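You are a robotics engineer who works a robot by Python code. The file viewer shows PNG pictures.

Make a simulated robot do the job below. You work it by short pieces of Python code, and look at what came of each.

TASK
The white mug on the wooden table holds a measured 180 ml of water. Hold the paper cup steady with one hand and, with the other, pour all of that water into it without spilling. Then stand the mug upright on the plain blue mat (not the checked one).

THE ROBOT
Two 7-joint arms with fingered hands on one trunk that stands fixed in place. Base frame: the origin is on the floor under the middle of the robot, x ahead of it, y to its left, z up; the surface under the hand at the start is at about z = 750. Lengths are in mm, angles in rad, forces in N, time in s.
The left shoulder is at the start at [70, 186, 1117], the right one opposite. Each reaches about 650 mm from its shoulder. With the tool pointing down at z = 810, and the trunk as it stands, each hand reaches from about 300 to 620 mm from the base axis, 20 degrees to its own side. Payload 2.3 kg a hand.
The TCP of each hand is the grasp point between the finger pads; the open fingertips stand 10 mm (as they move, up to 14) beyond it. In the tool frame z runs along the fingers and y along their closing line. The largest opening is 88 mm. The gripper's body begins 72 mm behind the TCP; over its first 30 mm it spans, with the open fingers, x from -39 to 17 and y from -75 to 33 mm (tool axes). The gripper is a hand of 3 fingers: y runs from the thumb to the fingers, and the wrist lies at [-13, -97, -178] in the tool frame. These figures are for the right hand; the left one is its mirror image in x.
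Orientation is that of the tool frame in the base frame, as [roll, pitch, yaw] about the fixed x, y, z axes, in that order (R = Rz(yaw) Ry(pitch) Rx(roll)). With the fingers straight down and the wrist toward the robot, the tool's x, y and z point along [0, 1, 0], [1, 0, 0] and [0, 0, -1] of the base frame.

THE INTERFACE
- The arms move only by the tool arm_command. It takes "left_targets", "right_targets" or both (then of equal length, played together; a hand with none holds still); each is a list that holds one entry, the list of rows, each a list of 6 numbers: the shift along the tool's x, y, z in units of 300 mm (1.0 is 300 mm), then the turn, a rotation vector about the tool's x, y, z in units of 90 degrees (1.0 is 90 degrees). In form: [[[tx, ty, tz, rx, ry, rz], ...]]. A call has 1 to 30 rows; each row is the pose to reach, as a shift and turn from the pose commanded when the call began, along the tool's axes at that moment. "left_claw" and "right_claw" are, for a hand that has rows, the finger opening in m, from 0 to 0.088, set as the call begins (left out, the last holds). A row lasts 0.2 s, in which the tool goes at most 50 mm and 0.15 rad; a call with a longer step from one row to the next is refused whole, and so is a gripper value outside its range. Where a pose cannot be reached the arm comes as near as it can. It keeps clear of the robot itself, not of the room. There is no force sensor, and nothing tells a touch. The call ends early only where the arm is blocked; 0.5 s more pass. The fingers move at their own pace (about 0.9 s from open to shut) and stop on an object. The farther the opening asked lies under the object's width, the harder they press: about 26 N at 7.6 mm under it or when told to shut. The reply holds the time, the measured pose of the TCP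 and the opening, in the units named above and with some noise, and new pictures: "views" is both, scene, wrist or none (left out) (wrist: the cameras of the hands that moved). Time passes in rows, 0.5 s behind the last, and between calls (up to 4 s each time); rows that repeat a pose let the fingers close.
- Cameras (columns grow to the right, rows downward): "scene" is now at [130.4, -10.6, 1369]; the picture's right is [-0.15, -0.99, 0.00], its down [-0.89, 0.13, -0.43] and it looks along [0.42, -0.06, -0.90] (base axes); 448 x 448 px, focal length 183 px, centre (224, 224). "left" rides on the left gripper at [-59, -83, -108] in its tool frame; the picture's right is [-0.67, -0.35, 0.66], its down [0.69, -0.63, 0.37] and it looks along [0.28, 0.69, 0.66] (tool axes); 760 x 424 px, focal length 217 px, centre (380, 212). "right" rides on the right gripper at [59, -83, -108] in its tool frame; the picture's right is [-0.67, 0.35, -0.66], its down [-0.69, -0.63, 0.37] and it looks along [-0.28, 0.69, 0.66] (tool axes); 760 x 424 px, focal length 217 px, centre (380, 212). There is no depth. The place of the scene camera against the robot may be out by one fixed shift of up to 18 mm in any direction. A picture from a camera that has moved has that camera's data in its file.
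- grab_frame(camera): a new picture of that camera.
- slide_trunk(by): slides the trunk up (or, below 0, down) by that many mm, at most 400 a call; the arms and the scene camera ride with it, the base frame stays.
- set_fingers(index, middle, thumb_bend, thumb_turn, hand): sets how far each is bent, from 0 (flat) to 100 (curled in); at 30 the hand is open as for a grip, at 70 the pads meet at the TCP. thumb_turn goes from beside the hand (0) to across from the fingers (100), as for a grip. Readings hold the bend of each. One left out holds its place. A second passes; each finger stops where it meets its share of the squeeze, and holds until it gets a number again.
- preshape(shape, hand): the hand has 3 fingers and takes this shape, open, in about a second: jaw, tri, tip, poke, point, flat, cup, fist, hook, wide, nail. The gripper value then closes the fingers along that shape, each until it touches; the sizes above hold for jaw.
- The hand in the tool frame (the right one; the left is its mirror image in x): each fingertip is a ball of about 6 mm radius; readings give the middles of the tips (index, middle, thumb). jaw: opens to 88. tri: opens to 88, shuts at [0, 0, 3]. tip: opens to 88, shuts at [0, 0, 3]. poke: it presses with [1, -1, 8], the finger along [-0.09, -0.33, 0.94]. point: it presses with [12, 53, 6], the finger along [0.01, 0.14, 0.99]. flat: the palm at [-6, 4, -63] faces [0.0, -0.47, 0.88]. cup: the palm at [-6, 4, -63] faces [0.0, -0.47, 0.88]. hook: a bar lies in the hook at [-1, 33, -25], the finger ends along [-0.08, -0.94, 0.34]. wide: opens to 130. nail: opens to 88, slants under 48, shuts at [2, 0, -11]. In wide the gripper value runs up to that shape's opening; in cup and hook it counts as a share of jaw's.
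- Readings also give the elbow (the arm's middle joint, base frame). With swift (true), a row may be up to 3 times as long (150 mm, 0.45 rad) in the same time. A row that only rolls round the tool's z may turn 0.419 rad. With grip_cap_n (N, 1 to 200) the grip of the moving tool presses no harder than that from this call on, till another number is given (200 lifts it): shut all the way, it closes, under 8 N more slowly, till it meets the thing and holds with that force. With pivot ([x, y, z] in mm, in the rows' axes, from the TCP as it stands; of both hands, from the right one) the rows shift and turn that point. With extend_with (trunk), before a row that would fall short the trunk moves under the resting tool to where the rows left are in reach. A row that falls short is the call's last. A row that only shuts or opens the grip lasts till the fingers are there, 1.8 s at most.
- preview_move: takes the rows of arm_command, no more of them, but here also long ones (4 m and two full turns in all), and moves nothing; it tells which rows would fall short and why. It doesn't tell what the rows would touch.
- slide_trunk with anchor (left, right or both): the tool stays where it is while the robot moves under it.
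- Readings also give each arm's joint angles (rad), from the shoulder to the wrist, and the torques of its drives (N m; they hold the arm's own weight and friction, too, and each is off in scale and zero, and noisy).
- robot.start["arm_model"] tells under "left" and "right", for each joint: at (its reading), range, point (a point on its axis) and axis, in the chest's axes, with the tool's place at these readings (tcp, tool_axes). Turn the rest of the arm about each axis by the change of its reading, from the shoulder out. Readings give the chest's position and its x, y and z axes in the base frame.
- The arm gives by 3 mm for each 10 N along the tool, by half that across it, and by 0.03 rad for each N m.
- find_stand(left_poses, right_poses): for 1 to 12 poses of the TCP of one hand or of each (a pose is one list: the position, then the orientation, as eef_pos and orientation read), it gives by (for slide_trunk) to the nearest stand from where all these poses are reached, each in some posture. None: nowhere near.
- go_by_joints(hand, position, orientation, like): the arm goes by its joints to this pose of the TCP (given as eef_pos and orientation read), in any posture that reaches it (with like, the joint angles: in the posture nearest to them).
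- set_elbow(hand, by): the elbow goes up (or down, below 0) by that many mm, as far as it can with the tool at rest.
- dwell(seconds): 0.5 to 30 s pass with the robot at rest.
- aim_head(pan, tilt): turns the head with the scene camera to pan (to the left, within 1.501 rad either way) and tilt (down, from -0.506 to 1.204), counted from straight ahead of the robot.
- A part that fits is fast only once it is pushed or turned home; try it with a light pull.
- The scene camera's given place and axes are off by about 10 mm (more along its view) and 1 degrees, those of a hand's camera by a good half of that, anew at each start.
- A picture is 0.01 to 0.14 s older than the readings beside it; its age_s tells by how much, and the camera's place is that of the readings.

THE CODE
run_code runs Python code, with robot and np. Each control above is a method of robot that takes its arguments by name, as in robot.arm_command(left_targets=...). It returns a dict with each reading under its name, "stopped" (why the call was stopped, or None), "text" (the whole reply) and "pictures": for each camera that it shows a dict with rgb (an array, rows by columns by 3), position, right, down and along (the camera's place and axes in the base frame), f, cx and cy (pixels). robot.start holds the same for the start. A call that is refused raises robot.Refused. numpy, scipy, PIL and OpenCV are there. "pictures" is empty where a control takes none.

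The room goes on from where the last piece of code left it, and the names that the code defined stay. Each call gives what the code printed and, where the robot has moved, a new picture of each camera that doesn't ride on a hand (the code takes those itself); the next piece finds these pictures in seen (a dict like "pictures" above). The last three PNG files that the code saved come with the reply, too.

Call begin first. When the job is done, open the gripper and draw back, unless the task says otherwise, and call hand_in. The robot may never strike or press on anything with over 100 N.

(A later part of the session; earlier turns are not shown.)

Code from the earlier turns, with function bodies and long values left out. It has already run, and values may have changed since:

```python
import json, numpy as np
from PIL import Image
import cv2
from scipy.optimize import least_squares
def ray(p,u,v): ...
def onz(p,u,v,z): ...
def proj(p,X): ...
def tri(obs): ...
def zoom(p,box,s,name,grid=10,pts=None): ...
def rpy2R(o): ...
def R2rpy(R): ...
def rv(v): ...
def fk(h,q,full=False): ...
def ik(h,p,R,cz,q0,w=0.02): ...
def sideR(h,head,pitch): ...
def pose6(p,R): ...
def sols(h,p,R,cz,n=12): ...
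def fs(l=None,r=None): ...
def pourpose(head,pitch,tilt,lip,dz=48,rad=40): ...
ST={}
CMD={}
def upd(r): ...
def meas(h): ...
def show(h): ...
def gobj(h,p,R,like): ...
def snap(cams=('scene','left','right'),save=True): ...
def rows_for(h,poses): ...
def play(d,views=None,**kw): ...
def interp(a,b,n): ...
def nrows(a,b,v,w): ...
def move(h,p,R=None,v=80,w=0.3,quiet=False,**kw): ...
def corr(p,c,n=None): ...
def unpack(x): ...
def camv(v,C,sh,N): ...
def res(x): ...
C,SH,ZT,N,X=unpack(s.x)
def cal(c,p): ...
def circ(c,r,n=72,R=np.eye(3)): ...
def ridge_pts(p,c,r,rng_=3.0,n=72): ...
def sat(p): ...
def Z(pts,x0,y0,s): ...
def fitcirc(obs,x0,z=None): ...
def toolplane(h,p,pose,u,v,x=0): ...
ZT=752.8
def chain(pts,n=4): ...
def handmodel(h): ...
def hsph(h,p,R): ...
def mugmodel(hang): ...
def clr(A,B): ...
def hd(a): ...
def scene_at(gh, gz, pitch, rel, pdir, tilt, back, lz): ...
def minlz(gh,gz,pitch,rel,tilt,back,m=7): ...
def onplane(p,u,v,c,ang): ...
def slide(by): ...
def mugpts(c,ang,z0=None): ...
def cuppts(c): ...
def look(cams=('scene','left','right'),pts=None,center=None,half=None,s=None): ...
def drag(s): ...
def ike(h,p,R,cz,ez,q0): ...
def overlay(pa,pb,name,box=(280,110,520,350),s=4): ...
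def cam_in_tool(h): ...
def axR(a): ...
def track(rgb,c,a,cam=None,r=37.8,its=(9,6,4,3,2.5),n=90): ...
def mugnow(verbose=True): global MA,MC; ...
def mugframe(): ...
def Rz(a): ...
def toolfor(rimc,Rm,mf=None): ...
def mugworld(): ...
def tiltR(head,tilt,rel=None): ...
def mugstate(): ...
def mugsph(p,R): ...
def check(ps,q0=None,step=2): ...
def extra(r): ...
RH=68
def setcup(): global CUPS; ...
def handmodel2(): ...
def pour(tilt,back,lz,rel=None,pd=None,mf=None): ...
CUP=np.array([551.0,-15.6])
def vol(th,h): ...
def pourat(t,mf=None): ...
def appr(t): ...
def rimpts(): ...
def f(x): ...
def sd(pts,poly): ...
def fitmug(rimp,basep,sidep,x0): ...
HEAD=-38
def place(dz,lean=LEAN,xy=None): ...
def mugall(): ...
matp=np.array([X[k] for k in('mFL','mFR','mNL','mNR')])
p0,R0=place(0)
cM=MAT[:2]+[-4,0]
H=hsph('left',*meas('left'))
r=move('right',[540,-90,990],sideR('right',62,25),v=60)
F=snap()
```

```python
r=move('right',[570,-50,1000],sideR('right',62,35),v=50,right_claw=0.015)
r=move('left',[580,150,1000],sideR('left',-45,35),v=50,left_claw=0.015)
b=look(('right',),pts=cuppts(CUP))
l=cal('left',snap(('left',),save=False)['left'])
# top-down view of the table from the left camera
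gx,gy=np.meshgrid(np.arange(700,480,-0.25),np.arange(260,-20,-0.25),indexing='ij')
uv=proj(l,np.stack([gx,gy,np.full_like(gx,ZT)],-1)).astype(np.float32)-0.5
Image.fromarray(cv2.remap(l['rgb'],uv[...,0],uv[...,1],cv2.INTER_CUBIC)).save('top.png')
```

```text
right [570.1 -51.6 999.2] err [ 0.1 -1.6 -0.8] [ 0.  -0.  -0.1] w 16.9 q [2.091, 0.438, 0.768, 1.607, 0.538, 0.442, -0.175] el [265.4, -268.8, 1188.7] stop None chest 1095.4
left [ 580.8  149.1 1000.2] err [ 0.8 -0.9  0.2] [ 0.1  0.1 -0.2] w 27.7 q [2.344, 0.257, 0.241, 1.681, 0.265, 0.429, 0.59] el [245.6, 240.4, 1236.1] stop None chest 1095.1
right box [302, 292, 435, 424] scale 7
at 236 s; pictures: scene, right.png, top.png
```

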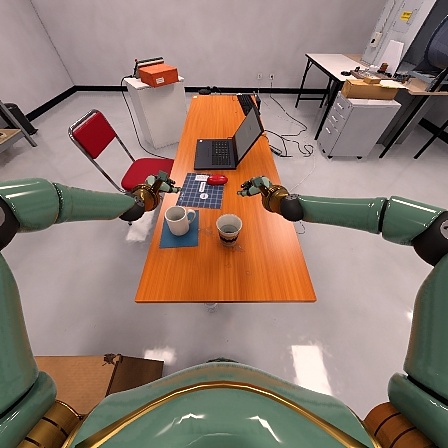

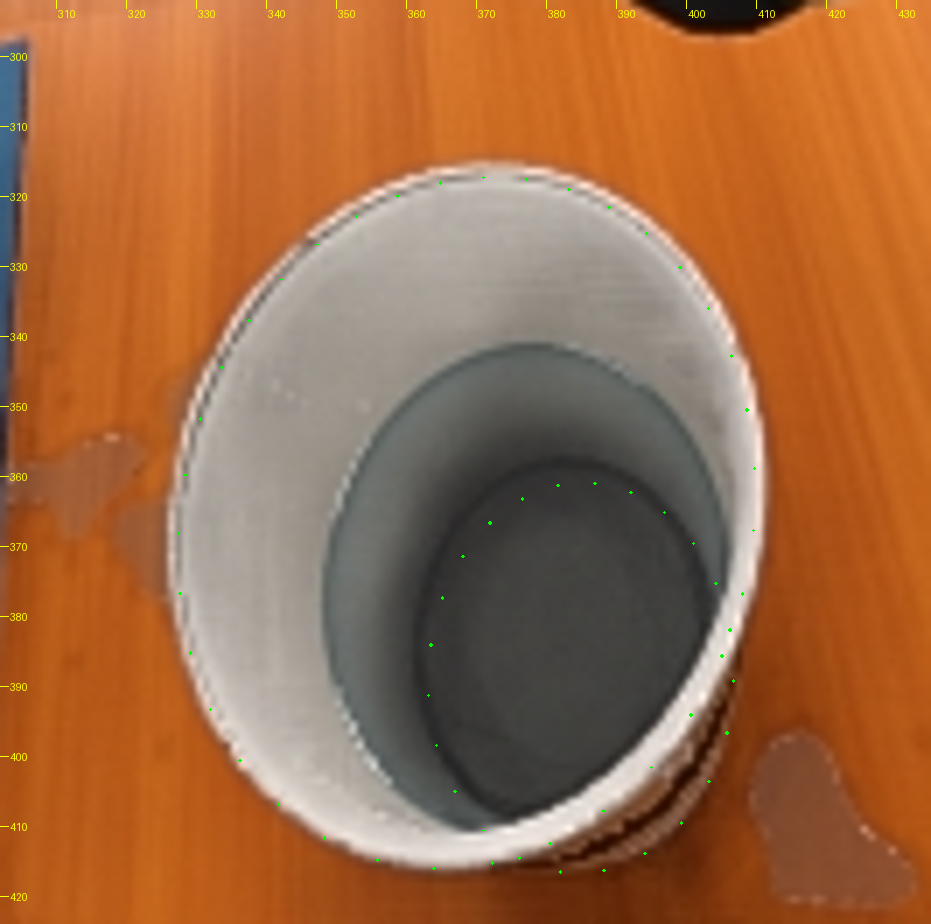

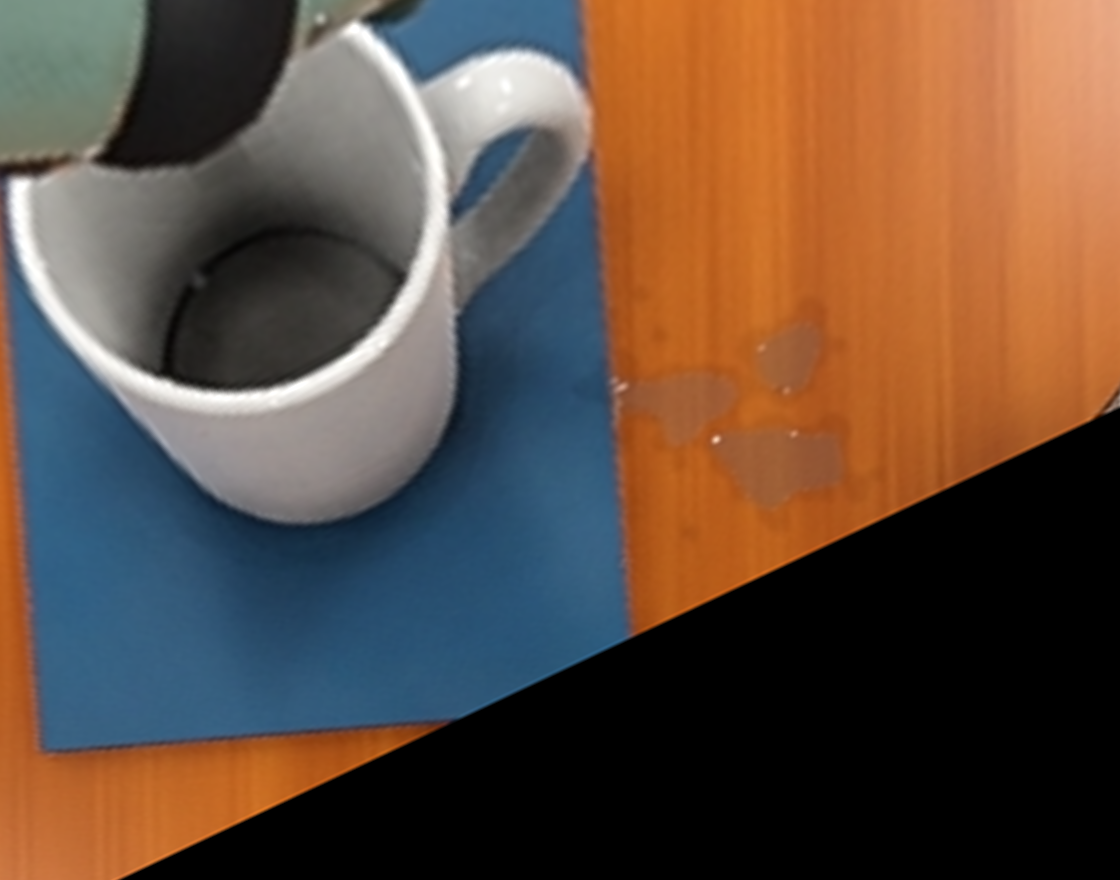

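```python
pr_=b['right']
rim=Z([(495,168),(350,215),(225,350),(175,530),(205,700),(320,835),(450,855),(600,805),(720,650),(757,480),(720,315),(620,205)],302,292,7)
x,e=fitcirc([(pr_,rim)],[551,-16,43],863);print('rim',x,e)
wl=Z([(530,343),(430,378),(352,470),(323,595),(345,710),(400,795),(640,382),(700,460)],302,292,7)
fl=Z([(565,458),(480,490),(430,560),(416,650),(440,750),(660,500)],302,292,7)
def lev(pts,x0):
    s=least_squares(lambda y:[np.hypot(*(onz(pr_,u,v,y[0])[:2]-x[:2]))-y[1] for u,v in pts],x0);return s.x,np.sqrt((s.fun**2).mean())
w,ew=lev(wl,[812,36]);f0,ef=lev(fl,[758,29]);print('water',w,ew,'floor',f0,ef)
for zf in(755,758,761):
    r0=29.3+(zf-ZT)*12.7/110;h=w[0]-zf;print(zf,np.pi*h/3*(r0**2+r0*w[1]+w[1]**2)/1000)
r=move('right',[480,-200,1020],sideR('right',58,30),v=70,right_claw=0.088)
r=move('left',[480,220,1020],sideR('left',-50,30),v=70,left_claw=0.088)
upd(robot.dwell(seconds=2))
F=snap(('scene',),save=False);s_=cal('scene',F['scene'])
zoom(s_,(130,130,320,305),6,'final.png',pts=proj(s_,np.r_[matp,circ([553,-23.5,862.4],43.5,24),[X[k] for k in('cNL','cNR','cFL')]]))
```

```text
rim [551.885 -15.684  43.808] 0.31268172218907925
water [813.403  34.477] 0.2966450262213453 floor [774.365  27.588] 0.24826680352832478
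755 188.43373763993617
758 180.64193609458428
761 172.65888145447923
right [ 479.6 -200.2 1020.1] err [-0.4 -0.2  0.1] [ 0.3 -0.1  0.1] w 87.9 q [2.609, 1.168, 0.358, 2.114, 0.415, 0.361, -0.405] el [139.2, -393.6, 1167.8] stop None chest 1094.2
left [ 478.6  219.6 1020.4] err [-1.4 -0.4  0.4] [-0.   0.2 -0.2] w 82.7 q [2.766, 0.827, 0.007, 2.164, -0.143, 0.463, 0.473] el [147.7, 352.9, 1232.3] stop None chest 1094.7
at 243 s; pictures: scene, final.png
```

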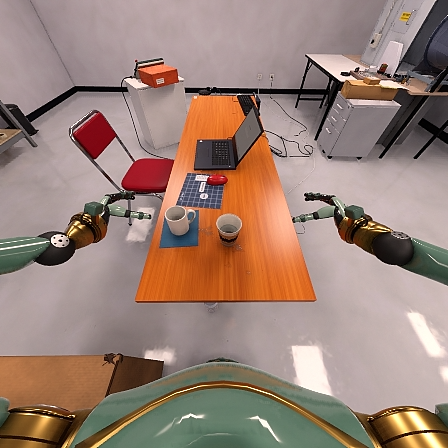

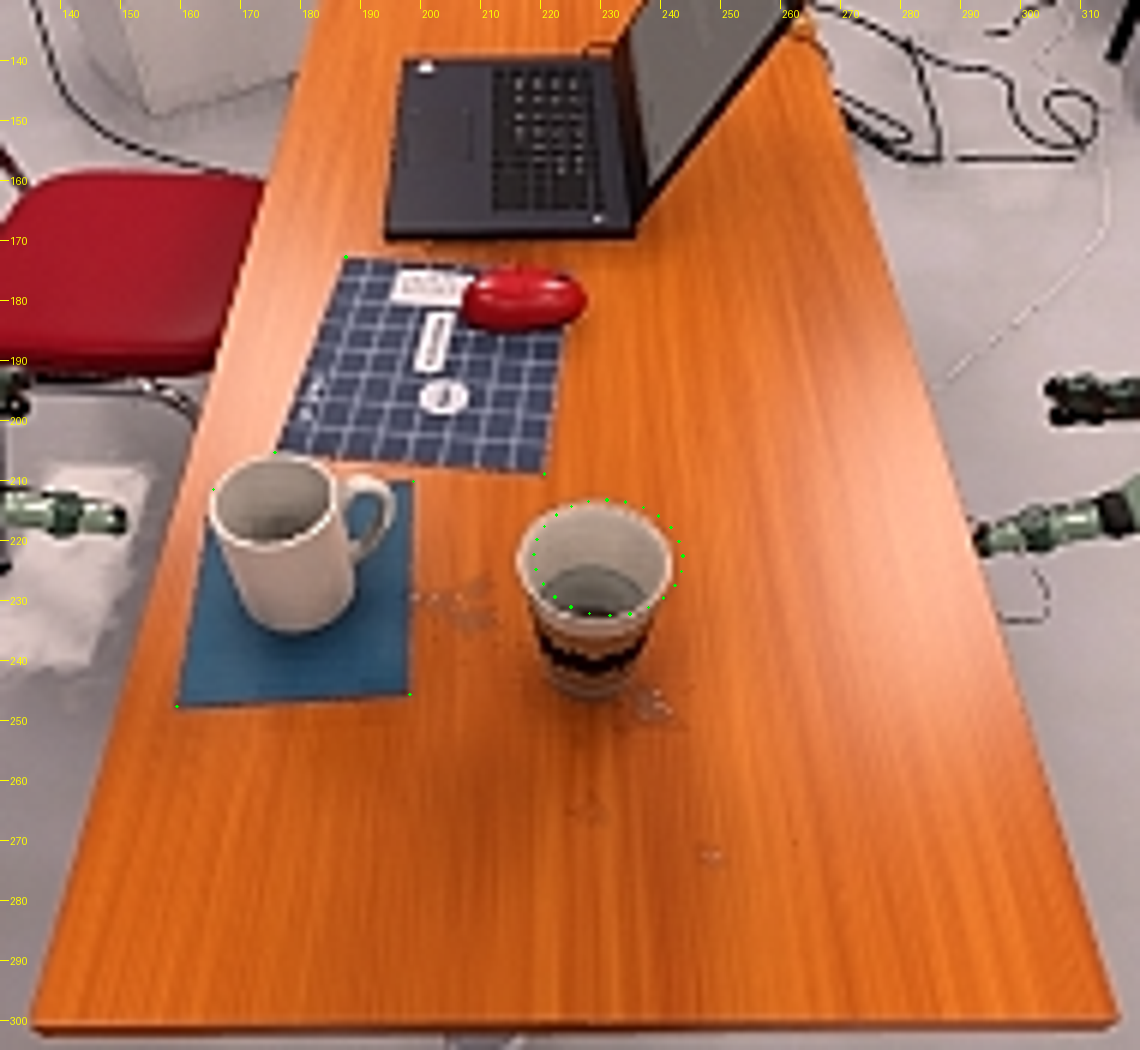

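Request:
hand_in()

```text
Handed in.
```

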